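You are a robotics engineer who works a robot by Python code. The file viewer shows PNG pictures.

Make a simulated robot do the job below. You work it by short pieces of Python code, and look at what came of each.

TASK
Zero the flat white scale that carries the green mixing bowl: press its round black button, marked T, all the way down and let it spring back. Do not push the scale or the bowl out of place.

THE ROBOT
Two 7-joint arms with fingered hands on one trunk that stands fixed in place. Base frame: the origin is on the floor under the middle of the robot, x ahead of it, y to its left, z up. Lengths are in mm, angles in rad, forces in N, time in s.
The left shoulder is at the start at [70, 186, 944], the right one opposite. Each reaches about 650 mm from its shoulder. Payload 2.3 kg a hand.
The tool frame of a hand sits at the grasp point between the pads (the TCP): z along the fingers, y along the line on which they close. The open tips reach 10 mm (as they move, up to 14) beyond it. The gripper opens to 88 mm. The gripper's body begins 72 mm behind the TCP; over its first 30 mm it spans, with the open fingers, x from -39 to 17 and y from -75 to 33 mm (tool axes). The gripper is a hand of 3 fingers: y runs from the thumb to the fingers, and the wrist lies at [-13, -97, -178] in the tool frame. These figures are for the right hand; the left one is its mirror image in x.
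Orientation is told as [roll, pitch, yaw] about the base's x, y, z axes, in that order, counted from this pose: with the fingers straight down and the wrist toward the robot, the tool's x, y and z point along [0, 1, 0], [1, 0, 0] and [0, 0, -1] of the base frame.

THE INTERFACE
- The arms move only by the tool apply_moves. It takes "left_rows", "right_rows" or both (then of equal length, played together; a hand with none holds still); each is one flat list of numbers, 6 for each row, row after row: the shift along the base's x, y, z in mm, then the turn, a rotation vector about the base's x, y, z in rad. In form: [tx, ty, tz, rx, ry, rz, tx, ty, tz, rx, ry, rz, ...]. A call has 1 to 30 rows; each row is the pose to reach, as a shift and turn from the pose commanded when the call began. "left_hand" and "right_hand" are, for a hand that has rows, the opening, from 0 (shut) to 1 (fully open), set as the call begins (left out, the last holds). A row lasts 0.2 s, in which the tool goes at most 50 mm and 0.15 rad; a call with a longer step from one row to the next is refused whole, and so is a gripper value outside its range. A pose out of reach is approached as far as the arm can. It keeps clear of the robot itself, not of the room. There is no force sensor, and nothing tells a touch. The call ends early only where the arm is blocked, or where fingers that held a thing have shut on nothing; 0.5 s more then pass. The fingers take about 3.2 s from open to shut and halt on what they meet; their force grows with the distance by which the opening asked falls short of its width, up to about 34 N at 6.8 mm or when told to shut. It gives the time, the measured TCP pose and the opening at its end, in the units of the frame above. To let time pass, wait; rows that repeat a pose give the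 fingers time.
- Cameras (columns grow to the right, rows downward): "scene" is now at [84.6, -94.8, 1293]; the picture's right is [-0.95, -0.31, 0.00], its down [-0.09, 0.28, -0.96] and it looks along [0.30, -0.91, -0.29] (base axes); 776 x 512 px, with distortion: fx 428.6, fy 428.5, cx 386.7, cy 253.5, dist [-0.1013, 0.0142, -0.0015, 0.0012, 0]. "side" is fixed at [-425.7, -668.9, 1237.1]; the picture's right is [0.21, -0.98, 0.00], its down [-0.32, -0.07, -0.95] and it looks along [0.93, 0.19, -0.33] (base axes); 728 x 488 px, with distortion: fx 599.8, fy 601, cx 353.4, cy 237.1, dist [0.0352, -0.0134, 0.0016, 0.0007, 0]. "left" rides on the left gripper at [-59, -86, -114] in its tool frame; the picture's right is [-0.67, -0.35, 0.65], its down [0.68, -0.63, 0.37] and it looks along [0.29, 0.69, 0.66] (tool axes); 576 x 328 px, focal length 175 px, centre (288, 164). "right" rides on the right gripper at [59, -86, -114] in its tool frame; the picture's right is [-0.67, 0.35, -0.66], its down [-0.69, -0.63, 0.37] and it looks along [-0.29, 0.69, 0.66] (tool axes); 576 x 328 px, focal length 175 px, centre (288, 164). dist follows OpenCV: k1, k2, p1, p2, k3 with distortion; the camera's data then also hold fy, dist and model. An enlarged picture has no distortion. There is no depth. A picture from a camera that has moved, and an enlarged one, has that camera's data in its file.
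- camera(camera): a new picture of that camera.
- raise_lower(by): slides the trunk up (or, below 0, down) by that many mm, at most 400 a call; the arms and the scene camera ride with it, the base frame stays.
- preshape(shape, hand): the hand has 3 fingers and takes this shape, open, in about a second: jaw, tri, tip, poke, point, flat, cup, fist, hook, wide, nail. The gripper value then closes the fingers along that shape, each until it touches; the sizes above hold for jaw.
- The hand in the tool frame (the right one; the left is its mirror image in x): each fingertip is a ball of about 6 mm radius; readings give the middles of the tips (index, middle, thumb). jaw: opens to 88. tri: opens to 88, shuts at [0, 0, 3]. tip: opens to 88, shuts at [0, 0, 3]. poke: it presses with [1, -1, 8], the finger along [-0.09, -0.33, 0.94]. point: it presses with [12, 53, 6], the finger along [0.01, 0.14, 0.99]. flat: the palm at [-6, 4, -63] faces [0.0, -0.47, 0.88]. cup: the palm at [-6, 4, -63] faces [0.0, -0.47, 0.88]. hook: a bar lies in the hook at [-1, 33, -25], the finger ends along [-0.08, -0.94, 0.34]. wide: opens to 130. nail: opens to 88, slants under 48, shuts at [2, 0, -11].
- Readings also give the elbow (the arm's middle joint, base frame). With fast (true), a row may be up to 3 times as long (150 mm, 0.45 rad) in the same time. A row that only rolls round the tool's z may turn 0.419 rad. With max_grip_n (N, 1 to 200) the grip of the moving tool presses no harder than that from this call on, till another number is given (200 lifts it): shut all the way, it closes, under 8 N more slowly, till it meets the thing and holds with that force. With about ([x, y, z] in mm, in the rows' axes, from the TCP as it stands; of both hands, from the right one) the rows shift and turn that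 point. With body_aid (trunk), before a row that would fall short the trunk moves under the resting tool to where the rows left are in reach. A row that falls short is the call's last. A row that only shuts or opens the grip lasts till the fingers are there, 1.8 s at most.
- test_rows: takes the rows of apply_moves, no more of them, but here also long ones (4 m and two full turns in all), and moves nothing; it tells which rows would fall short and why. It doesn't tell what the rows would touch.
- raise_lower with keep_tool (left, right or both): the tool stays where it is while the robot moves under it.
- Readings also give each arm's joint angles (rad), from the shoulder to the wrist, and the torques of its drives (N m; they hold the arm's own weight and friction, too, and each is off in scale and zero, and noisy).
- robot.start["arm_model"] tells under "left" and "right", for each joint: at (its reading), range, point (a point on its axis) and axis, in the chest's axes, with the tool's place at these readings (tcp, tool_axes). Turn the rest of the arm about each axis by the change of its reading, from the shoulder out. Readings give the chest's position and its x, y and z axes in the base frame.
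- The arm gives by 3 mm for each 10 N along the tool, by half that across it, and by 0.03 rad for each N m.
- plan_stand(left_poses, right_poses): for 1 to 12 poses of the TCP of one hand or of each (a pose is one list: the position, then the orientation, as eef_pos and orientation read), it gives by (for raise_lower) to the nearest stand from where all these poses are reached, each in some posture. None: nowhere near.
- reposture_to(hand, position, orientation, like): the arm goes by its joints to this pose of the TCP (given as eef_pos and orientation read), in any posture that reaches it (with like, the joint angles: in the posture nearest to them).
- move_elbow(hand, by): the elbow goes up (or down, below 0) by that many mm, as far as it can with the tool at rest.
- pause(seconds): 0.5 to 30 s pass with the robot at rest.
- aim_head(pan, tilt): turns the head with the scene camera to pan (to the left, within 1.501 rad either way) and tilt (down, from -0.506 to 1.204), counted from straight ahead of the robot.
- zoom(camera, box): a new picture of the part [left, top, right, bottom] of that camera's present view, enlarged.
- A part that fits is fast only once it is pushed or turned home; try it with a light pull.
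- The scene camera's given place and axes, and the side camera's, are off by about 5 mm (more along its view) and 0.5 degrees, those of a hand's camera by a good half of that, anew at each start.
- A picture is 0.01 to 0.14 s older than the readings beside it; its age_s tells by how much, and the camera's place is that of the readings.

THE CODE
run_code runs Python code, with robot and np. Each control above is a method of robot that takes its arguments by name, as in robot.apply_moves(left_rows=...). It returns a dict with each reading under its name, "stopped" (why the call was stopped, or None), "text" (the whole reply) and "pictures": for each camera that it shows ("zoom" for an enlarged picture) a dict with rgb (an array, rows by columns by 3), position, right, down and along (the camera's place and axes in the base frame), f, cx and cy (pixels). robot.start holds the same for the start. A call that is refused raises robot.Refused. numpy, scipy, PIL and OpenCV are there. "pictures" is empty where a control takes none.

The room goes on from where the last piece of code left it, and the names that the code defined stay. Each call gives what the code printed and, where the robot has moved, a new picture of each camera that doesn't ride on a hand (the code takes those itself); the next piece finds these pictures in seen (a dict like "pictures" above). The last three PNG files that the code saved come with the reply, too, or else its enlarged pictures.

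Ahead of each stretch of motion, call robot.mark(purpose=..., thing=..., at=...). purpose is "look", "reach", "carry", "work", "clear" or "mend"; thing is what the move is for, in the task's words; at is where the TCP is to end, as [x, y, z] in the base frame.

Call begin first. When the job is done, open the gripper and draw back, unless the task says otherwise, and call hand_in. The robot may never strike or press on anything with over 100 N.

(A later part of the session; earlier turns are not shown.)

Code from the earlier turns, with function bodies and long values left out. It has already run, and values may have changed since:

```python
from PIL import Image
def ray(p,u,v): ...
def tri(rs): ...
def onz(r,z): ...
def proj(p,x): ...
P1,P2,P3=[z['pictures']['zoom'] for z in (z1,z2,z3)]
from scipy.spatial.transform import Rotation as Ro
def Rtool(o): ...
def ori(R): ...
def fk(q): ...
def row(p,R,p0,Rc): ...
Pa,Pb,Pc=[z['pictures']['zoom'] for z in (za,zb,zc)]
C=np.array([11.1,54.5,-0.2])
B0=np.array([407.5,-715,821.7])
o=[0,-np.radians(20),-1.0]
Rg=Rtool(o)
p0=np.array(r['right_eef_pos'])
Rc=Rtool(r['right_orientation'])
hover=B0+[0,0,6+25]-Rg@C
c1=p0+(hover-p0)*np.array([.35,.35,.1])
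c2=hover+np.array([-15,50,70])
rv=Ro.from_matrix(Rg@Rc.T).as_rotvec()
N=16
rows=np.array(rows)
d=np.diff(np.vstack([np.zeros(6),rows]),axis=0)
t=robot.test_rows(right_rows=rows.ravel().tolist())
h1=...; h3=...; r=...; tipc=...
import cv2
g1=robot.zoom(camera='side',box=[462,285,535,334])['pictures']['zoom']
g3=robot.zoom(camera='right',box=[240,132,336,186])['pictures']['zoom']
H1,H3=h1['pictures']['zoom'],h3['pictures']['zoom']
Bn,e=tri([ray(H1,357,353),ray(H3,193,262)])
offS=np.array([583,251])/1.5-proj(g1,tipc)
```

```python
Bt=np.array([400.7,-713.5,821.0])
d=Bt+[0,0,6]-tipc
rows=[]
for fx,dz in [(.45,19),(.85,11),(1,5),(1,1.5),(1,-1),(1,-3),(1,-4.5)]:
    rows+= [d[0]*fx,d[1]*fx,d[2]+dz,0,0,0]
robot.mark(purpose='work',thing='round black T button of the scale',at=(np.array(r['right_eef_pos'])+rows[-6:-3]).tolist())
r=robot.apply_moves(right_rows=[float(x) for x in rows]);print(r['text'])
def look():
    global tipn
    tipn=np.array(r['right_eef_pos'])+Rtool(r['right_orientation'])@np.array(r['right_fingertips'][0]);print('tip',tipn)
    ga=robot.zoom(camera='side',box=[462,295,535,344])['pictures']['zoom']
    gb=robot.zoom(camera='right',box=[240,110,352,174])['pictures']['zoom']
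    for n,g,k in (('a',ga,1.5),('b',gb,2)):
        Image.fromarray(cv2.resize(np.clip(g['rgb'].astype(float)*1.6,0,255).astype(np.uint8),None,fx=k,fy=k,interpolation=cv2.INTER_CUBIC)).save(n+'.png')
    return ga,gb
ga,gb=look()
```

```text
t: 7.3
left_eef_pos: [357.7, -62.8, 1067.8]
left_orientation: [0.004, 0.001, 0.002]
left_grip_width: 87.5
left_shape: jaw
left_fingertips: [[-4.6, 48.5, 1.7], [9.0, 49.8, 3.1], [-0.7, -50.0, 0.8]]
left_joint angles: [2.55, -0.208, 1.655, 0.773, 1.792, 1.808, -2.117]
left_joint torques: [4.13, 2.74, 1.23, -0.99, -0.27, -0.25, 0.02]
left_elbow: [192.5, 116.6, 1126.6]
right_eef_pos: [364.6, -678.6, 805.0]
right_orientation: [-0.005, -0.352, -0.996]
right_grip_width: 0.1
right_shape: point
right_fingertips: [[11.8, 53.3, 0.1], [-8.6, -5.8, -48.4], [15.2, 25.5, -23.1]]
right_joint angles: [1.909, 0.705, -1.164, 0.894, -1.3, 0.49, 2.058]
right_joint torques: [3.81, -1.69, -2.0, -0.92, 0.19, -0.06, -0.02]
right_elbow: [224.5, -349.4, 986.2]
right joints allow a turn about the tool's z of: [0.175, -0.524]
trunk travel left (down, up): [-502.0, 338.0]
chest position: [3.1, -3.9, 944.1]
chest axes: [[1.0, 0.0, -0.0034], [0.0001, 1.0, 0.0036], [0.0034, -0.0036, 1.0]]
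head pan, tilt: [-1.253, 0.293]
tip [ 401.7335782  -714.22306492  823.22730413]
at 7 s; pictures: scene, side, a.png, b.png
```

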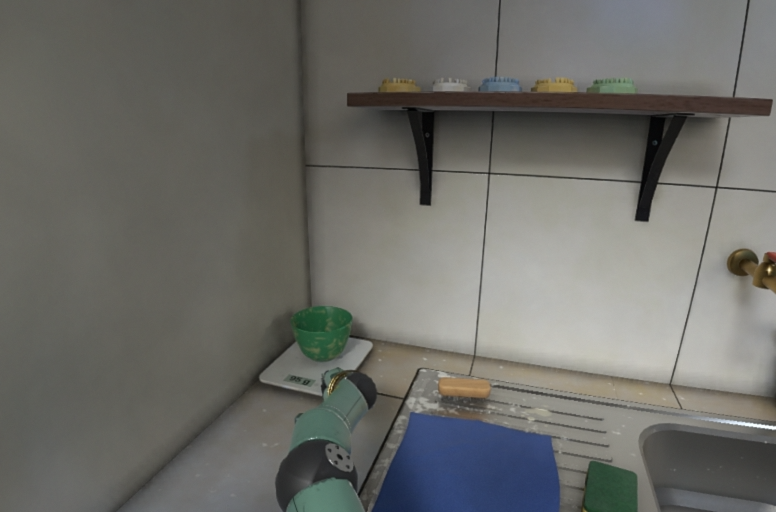

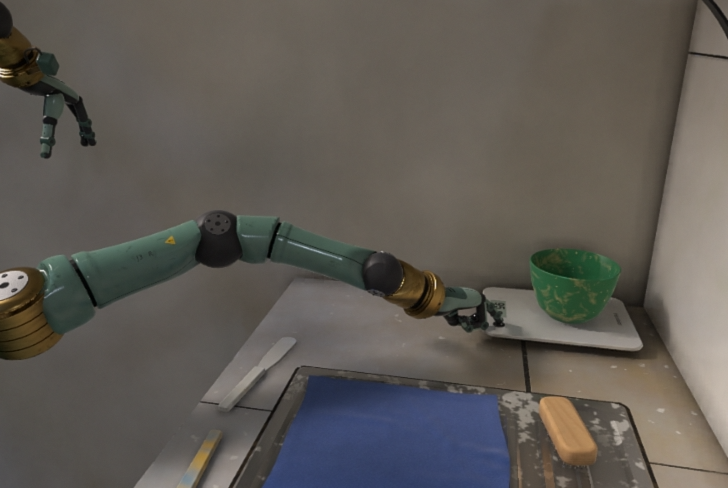

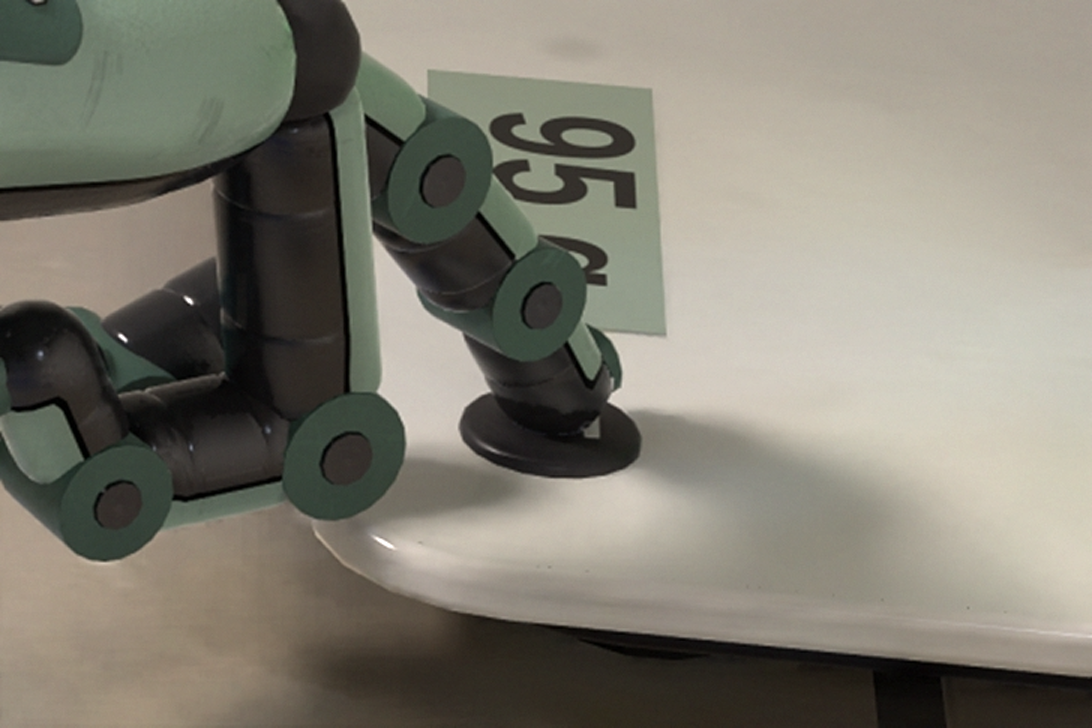

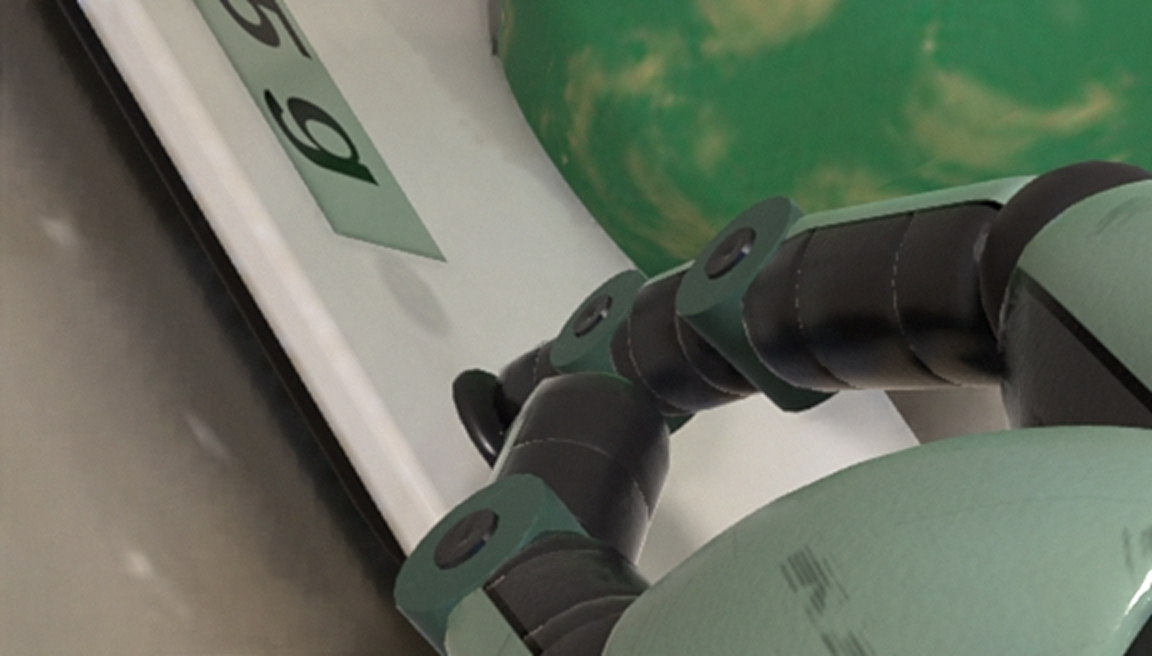

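```python
robot.mark(purpose='work',thing='round black T button of the scale',at=(np.array(r['right_eef_pos'])+[-.4,.6,-3]).tolist())
r=robot.apply_moves(right_rows=[-.2,.3,-1.5,0,0,0, -.4,.6,-3,0,0,0]);print(r['text'])
ga1=ga
ga,gb=look()
```

```text
t: 8.0
left_eef_pos: [357.6, -62.6, 1067.8]
left_orientation: [0.004, 0.001, 0.002]
left_grip_width: 87.5
left_shape: jaw
left_fingertips: [[-4.6, 48.5, 1.7], [9.0, 49.8, 3.1], [-0.7, -50.0, 0.8]]
left_joint angles: [2.548, -0.209, 1.653, 0.771, 1.792, 1.808, -2.119]
left_joint torques: [4.47, 2.71, 1.29, -0.95, -0.24, -0.24, 0.04]
left_elbow: [192.5, 116.6, 1126.6]
right_eef_pos: [362.7, -676.9, 803.7]
right_orientation: [-0.004, -0.356, -0.997]
right_grip_width: 0.1
right_shape: point
right_fingertips: [[11.8, 53.9, -0.2], [-8.6, -5.8, -48.4], [15.2, 25.5, -23.1]]
right_joint angles: [1.911, 0.7, -1.155, 0.909, -1.276, 0.485, 2.025]
right_joint torques: [2.7, -1.13, -1.21, -1.01, -0.06, 0.08, 0.01]
right_elbow: [224.5, -349.4, 986.2]
right joints allow a turn about the tool's z of: [0.175, -0.524]
trunk travel left (down, up): [-502.0, 338.0]
chest position: [2.9, -3.7, 944.1]
chest axes: [[1.0, -0.0001, -0.0031], [0.0001, 1.0, 0.0033], [0.0031, -0.0033, 1.0]]
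head pan, tilt: [-1.253, 0.293]
tip [ 400.005563   -712.87892321  822.62886827]
at 8 s; pictures: scene, side, a.png, b.png
```

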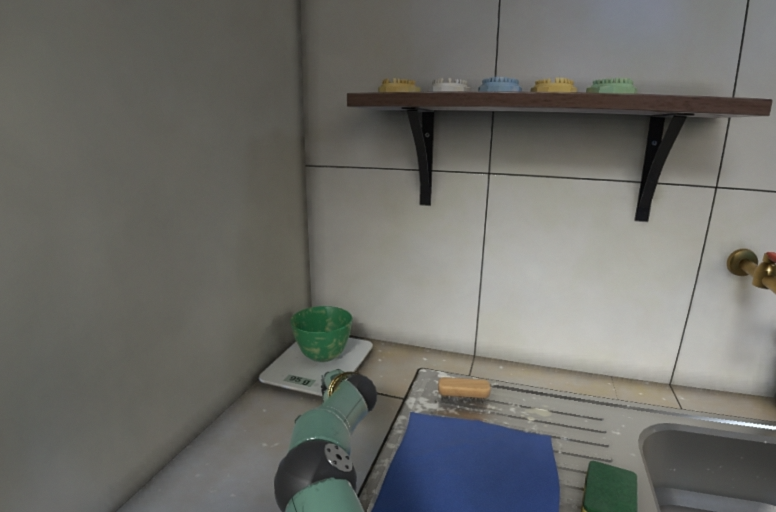

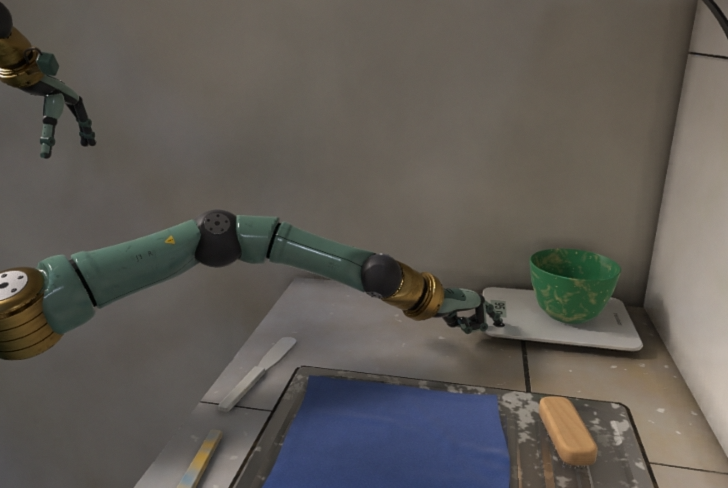

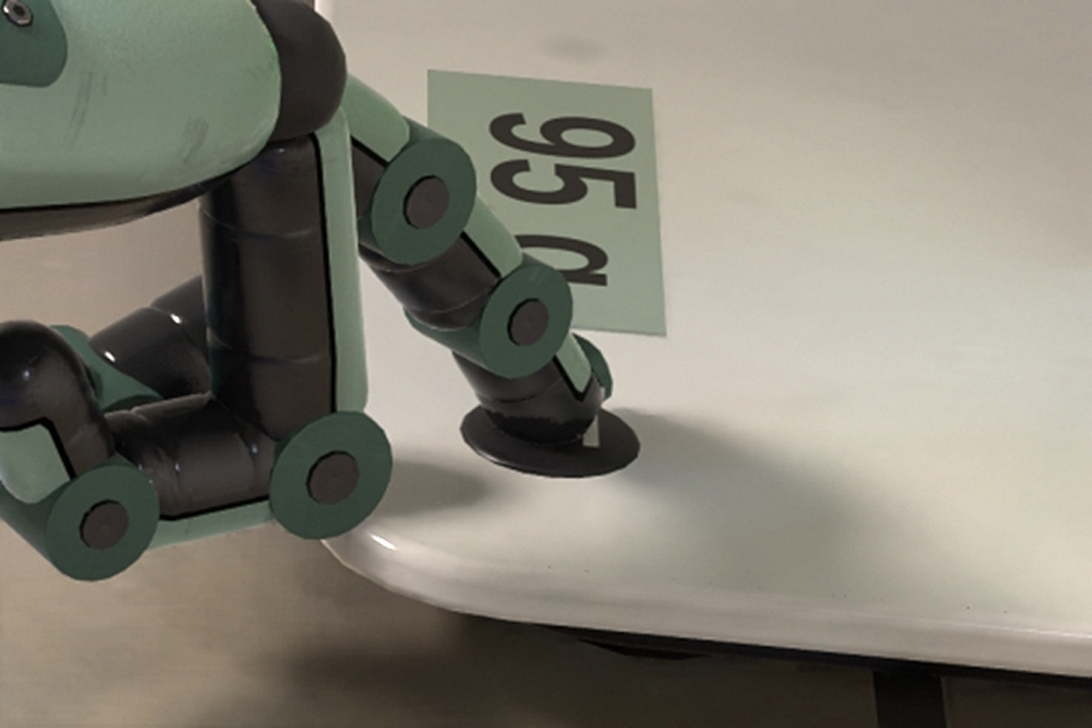

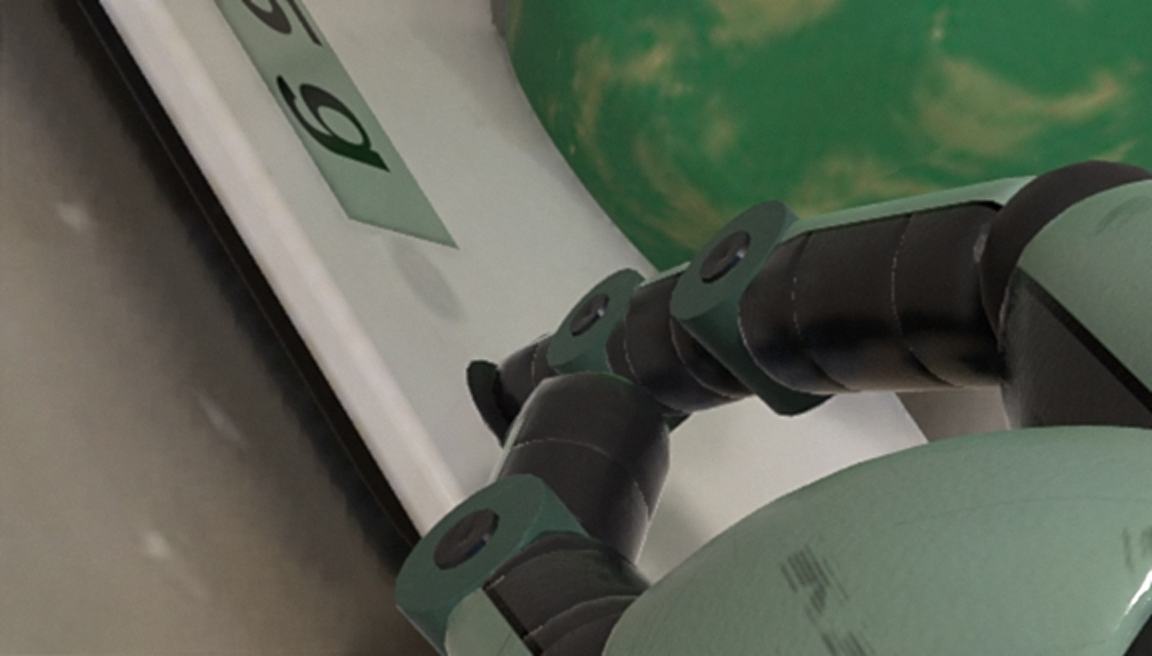

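```python
robot.mark(purpose='work',thing='round black T button of the scale',at=(np.array(r['right_eef_pos'])+[0,0,-2.5]).tolist())
r=robot.apply_moves(right_rows=[0,0,-1.3,0,0,0, 0,0,-2.5,0,0,0]);print(r['text'])
ga2=ga
ga,gb=look()
crop=lambda g:cv2.resize(np.clip(g['rgb'][240:340,280:450].astype(float)*2,0,255).astype(np.uint8),None,fx=3,fy=3,interpolation=cv2.INTER_CUBIC)
Image.fromarray(np.hstack([crop(ga1),crop(ga2),crop(ga)])).save('c.png')
```

```text
t: 9.0
left_eef_pos: [357.5, -62.5, 1067.5]
left_orientation: [0.004, 0.001, 0.002]
left_grip_width: 87.5
left_shape: jaw
left_fingertips: [[-4.6, 48.5, 1.7], [9.0, 49.8, 3.1], [-0.7, -50.0, 0.8]]
left_joint angles: [2.546, -0.215, 1.653, 0.764, 1.792, 1.806, -2.121]
left_joint torques: [4.41, 2.9, 1.25, -0.83, -0.24, -0.22, 0.05]
left_elbow: [191.4, 116.1, 1126.2]
right_eef_pos: [364.4, -676.1, 801.9]
right_orientation: [-0.001, -0.361, -0.998]
right_grip_width: 0.1
right_shape: point
right_fingertips: [[11.7, 53.6, -0.9], [-8.6, -5.8, -48.4], [15.2, 25.5, -23.1]]
right_joint angles: [1.901, 0.705, -1.143, 0.901, -1.264, 0.478, 2.018]
right_joint torques: [1.94, -0.77, -0.92, -0.4, -0.44, 0.37, -0.06]
right_elbow: [228.4, -349.0, 987.1]
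right joints allow a turn about the tool's z of: [0.175, -0.524]
trunk travel left (down, up): [-502.0, 338.0]
chest position: [2.3, -1.7, 944.4]
chest axes: [[1.0, -0.0001, -0.0025], [0.0001, 1.0, 0.0025], [0.0025, -0.0025, 1.0]]
head pan, tilt: [-1.253, 0.293]
tip [ 401.24113251 -711.63605149  821.66309691]
at 9 s; pictures: scene, side, a.png, b.png, c.png
```

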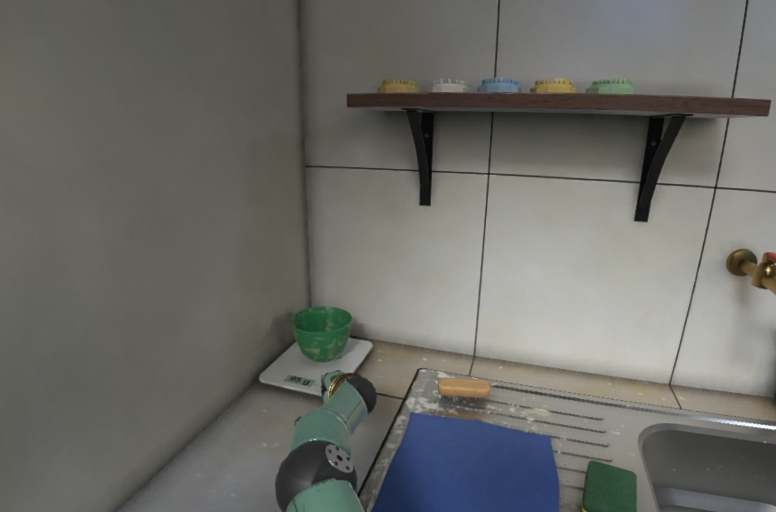

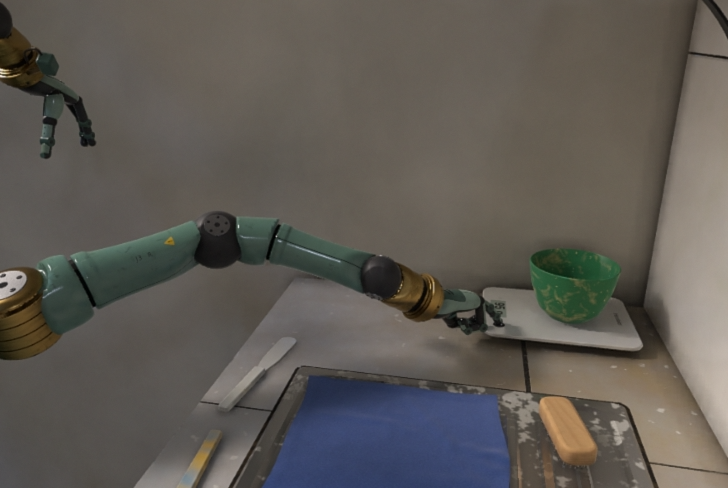

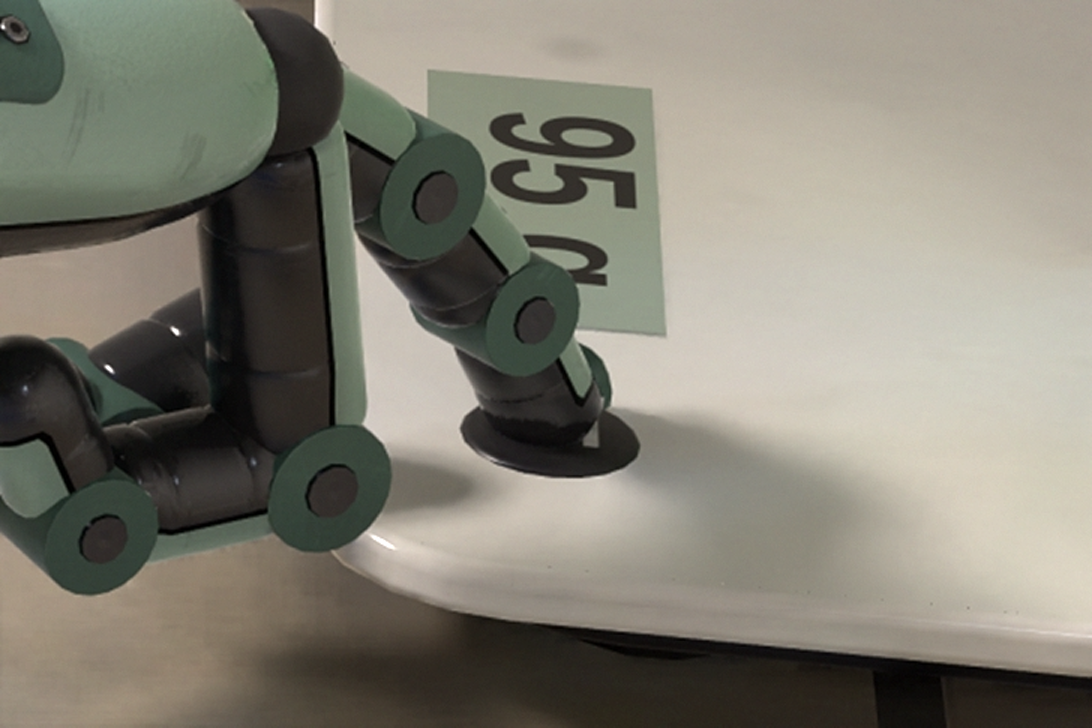

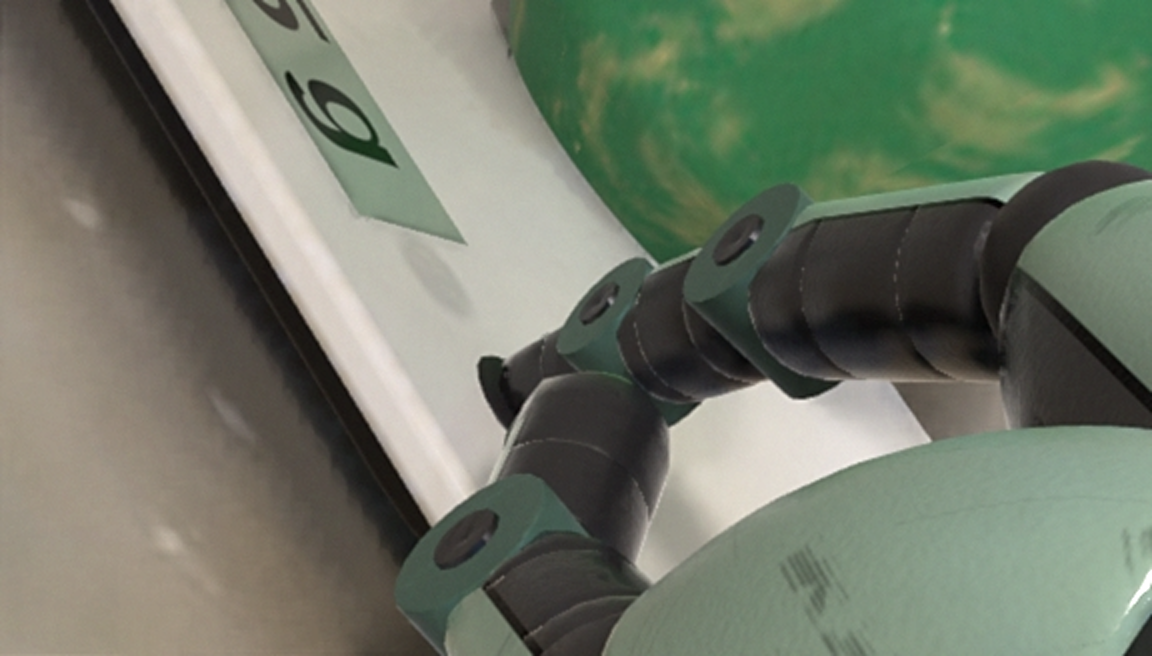

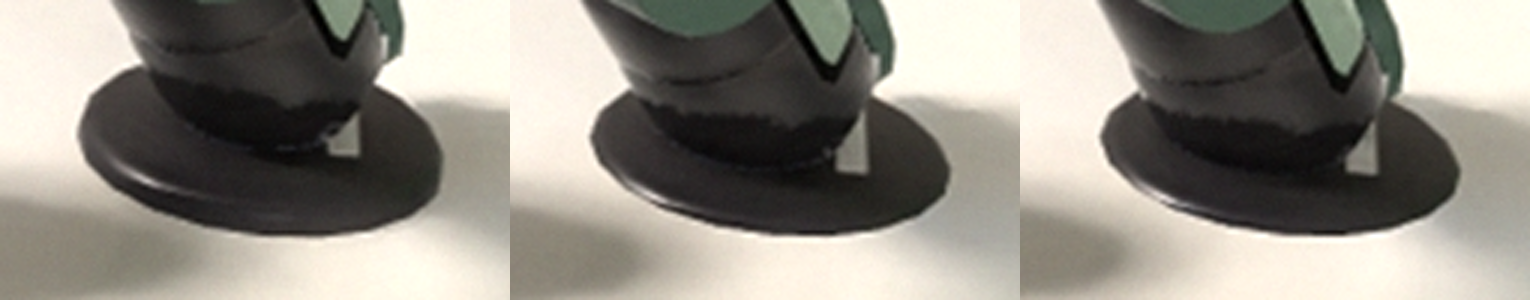

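```python
rows=[]
for p in [(0,0,6),(0,0,18),(-4,7,40),(-14,24,68),(-27,46,92),(-37,62,106),(-40,68,110)]: rows+=[*p,0,0,0]
t=robot.test_rows(right_rows=rows);print(t['text'])
if t['text'].startswith('every row'):
    robot.mark(purpose='clear',thing='round black T button of the scale',at=(np.array(r['right_eef_pos'])+rows[-6:-3]).tolist())
    r=robot.apply_moves(right_rows=rows);print(r['text'])
    e1=robot.zoom(camera="side", box=[470,235,660,362]);e2=robot.zoom(camera="side", box=[470,290,540,340])
```

```text
every row is in reach
right fingertips at the last pose, as now bent (base frame): [[359.0, -642.0, 929.0], [303.0, -592.0, 953.0], [343.0, -612.0, 940.0]]
t: 11.6
left_eef_pos: [357.8, -62.9, 1067.7]
left_orientation: [0.004, 0.001, 0.002]
left_grip_width: 87.5
left_shape: jaw
left_fingertips: [[-4.6, 48.5, 1.7], [9.0, 49.8, 3.1], [-0.7, -50.0, 0.8]]
left_joint angles: [2.55, -0.209, 1.655, 0.771, 1.792, 1.808, -2.119]
left_joint torques: [4.48, 2.95, 1.27, -0.9, -0.24, -0.25, 0.05]
left_elbow: [192.0, 115.0, 1129.0]
right_eef_pos: [321.6, -606.4, 908.6]
right_orientation: [-0.005, -0.351, -0.996]
right_grip_width: 80.5
right_shape: point
right_fingertips: [[11.4, 52.1, 0.0], [-8.6, -5.8, -48.4], [15.2, 25.5, -23.1]]
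right_joint angles: [2.321, 0.291, -1.436, 1.532, -1.344, 0.67, 1.868]
right_joint torques: [3.02, -2.49, -2.62, -1.36, 0.39, -0.12, -0.01]
right_elbow: [223.9, -274.6, 1086.7]
right joints allow a turn about the tool's z of: [0.349, -1.222]
trunk travel left (down, up): [-502.0, 338.0]
chest position: [3.5, -4.1, 943.4]
chest axes: [[1.0, 0.0, -0.0037], [0.0, 1.0, 0.0036], [0.0037, -0.0036, 1.0]]
head pan, tilt: [-1.253, 0.293]
at 12 s; pictures: scene, side, 078_zoom.png, 079_zoom.png
```

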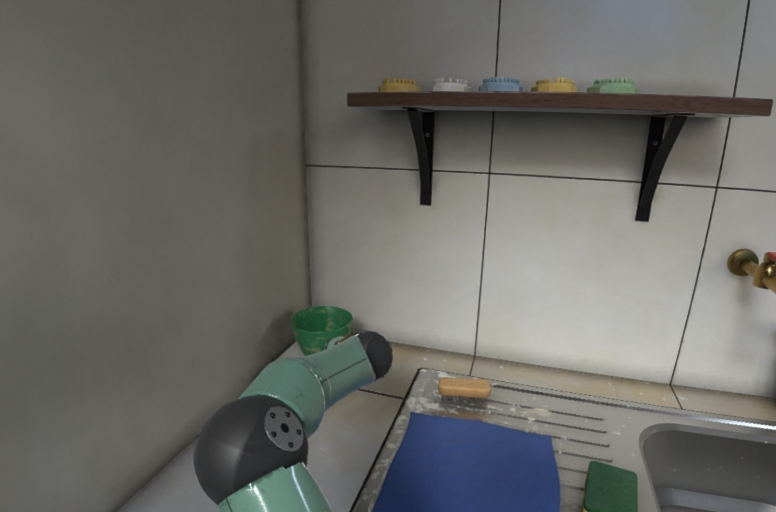

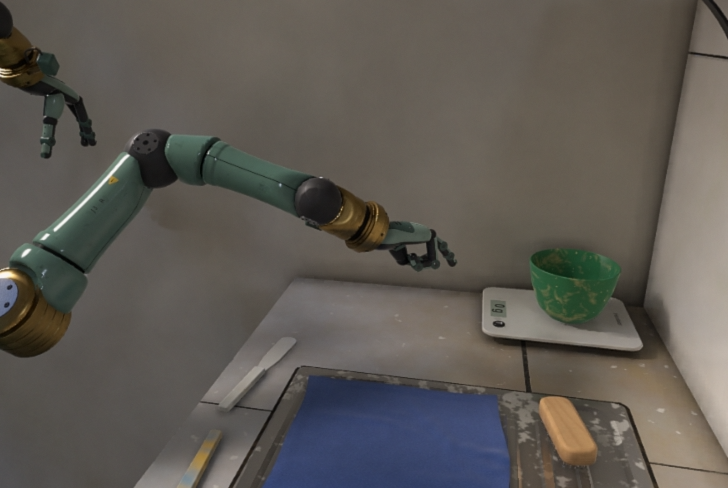

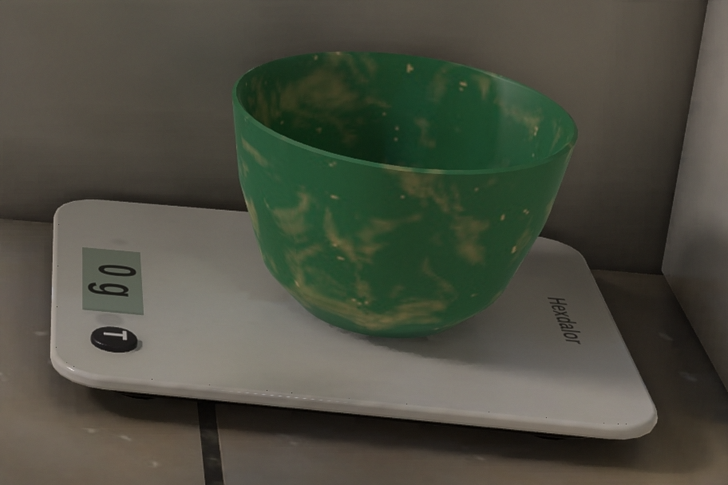

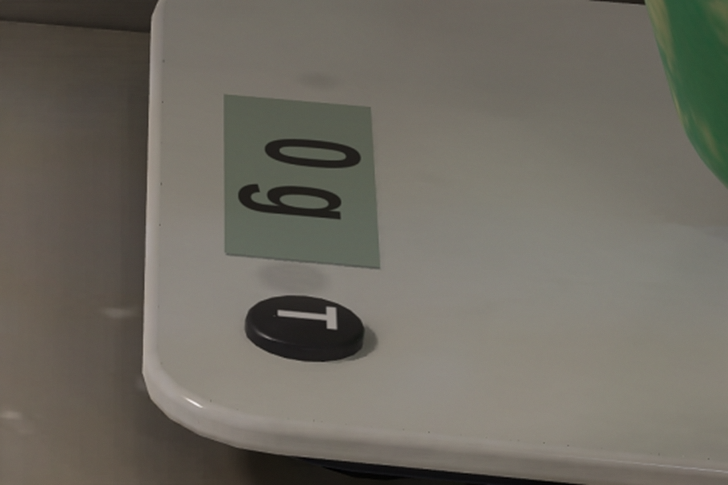

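Request:
hand_in()

```text
Handed in.
```

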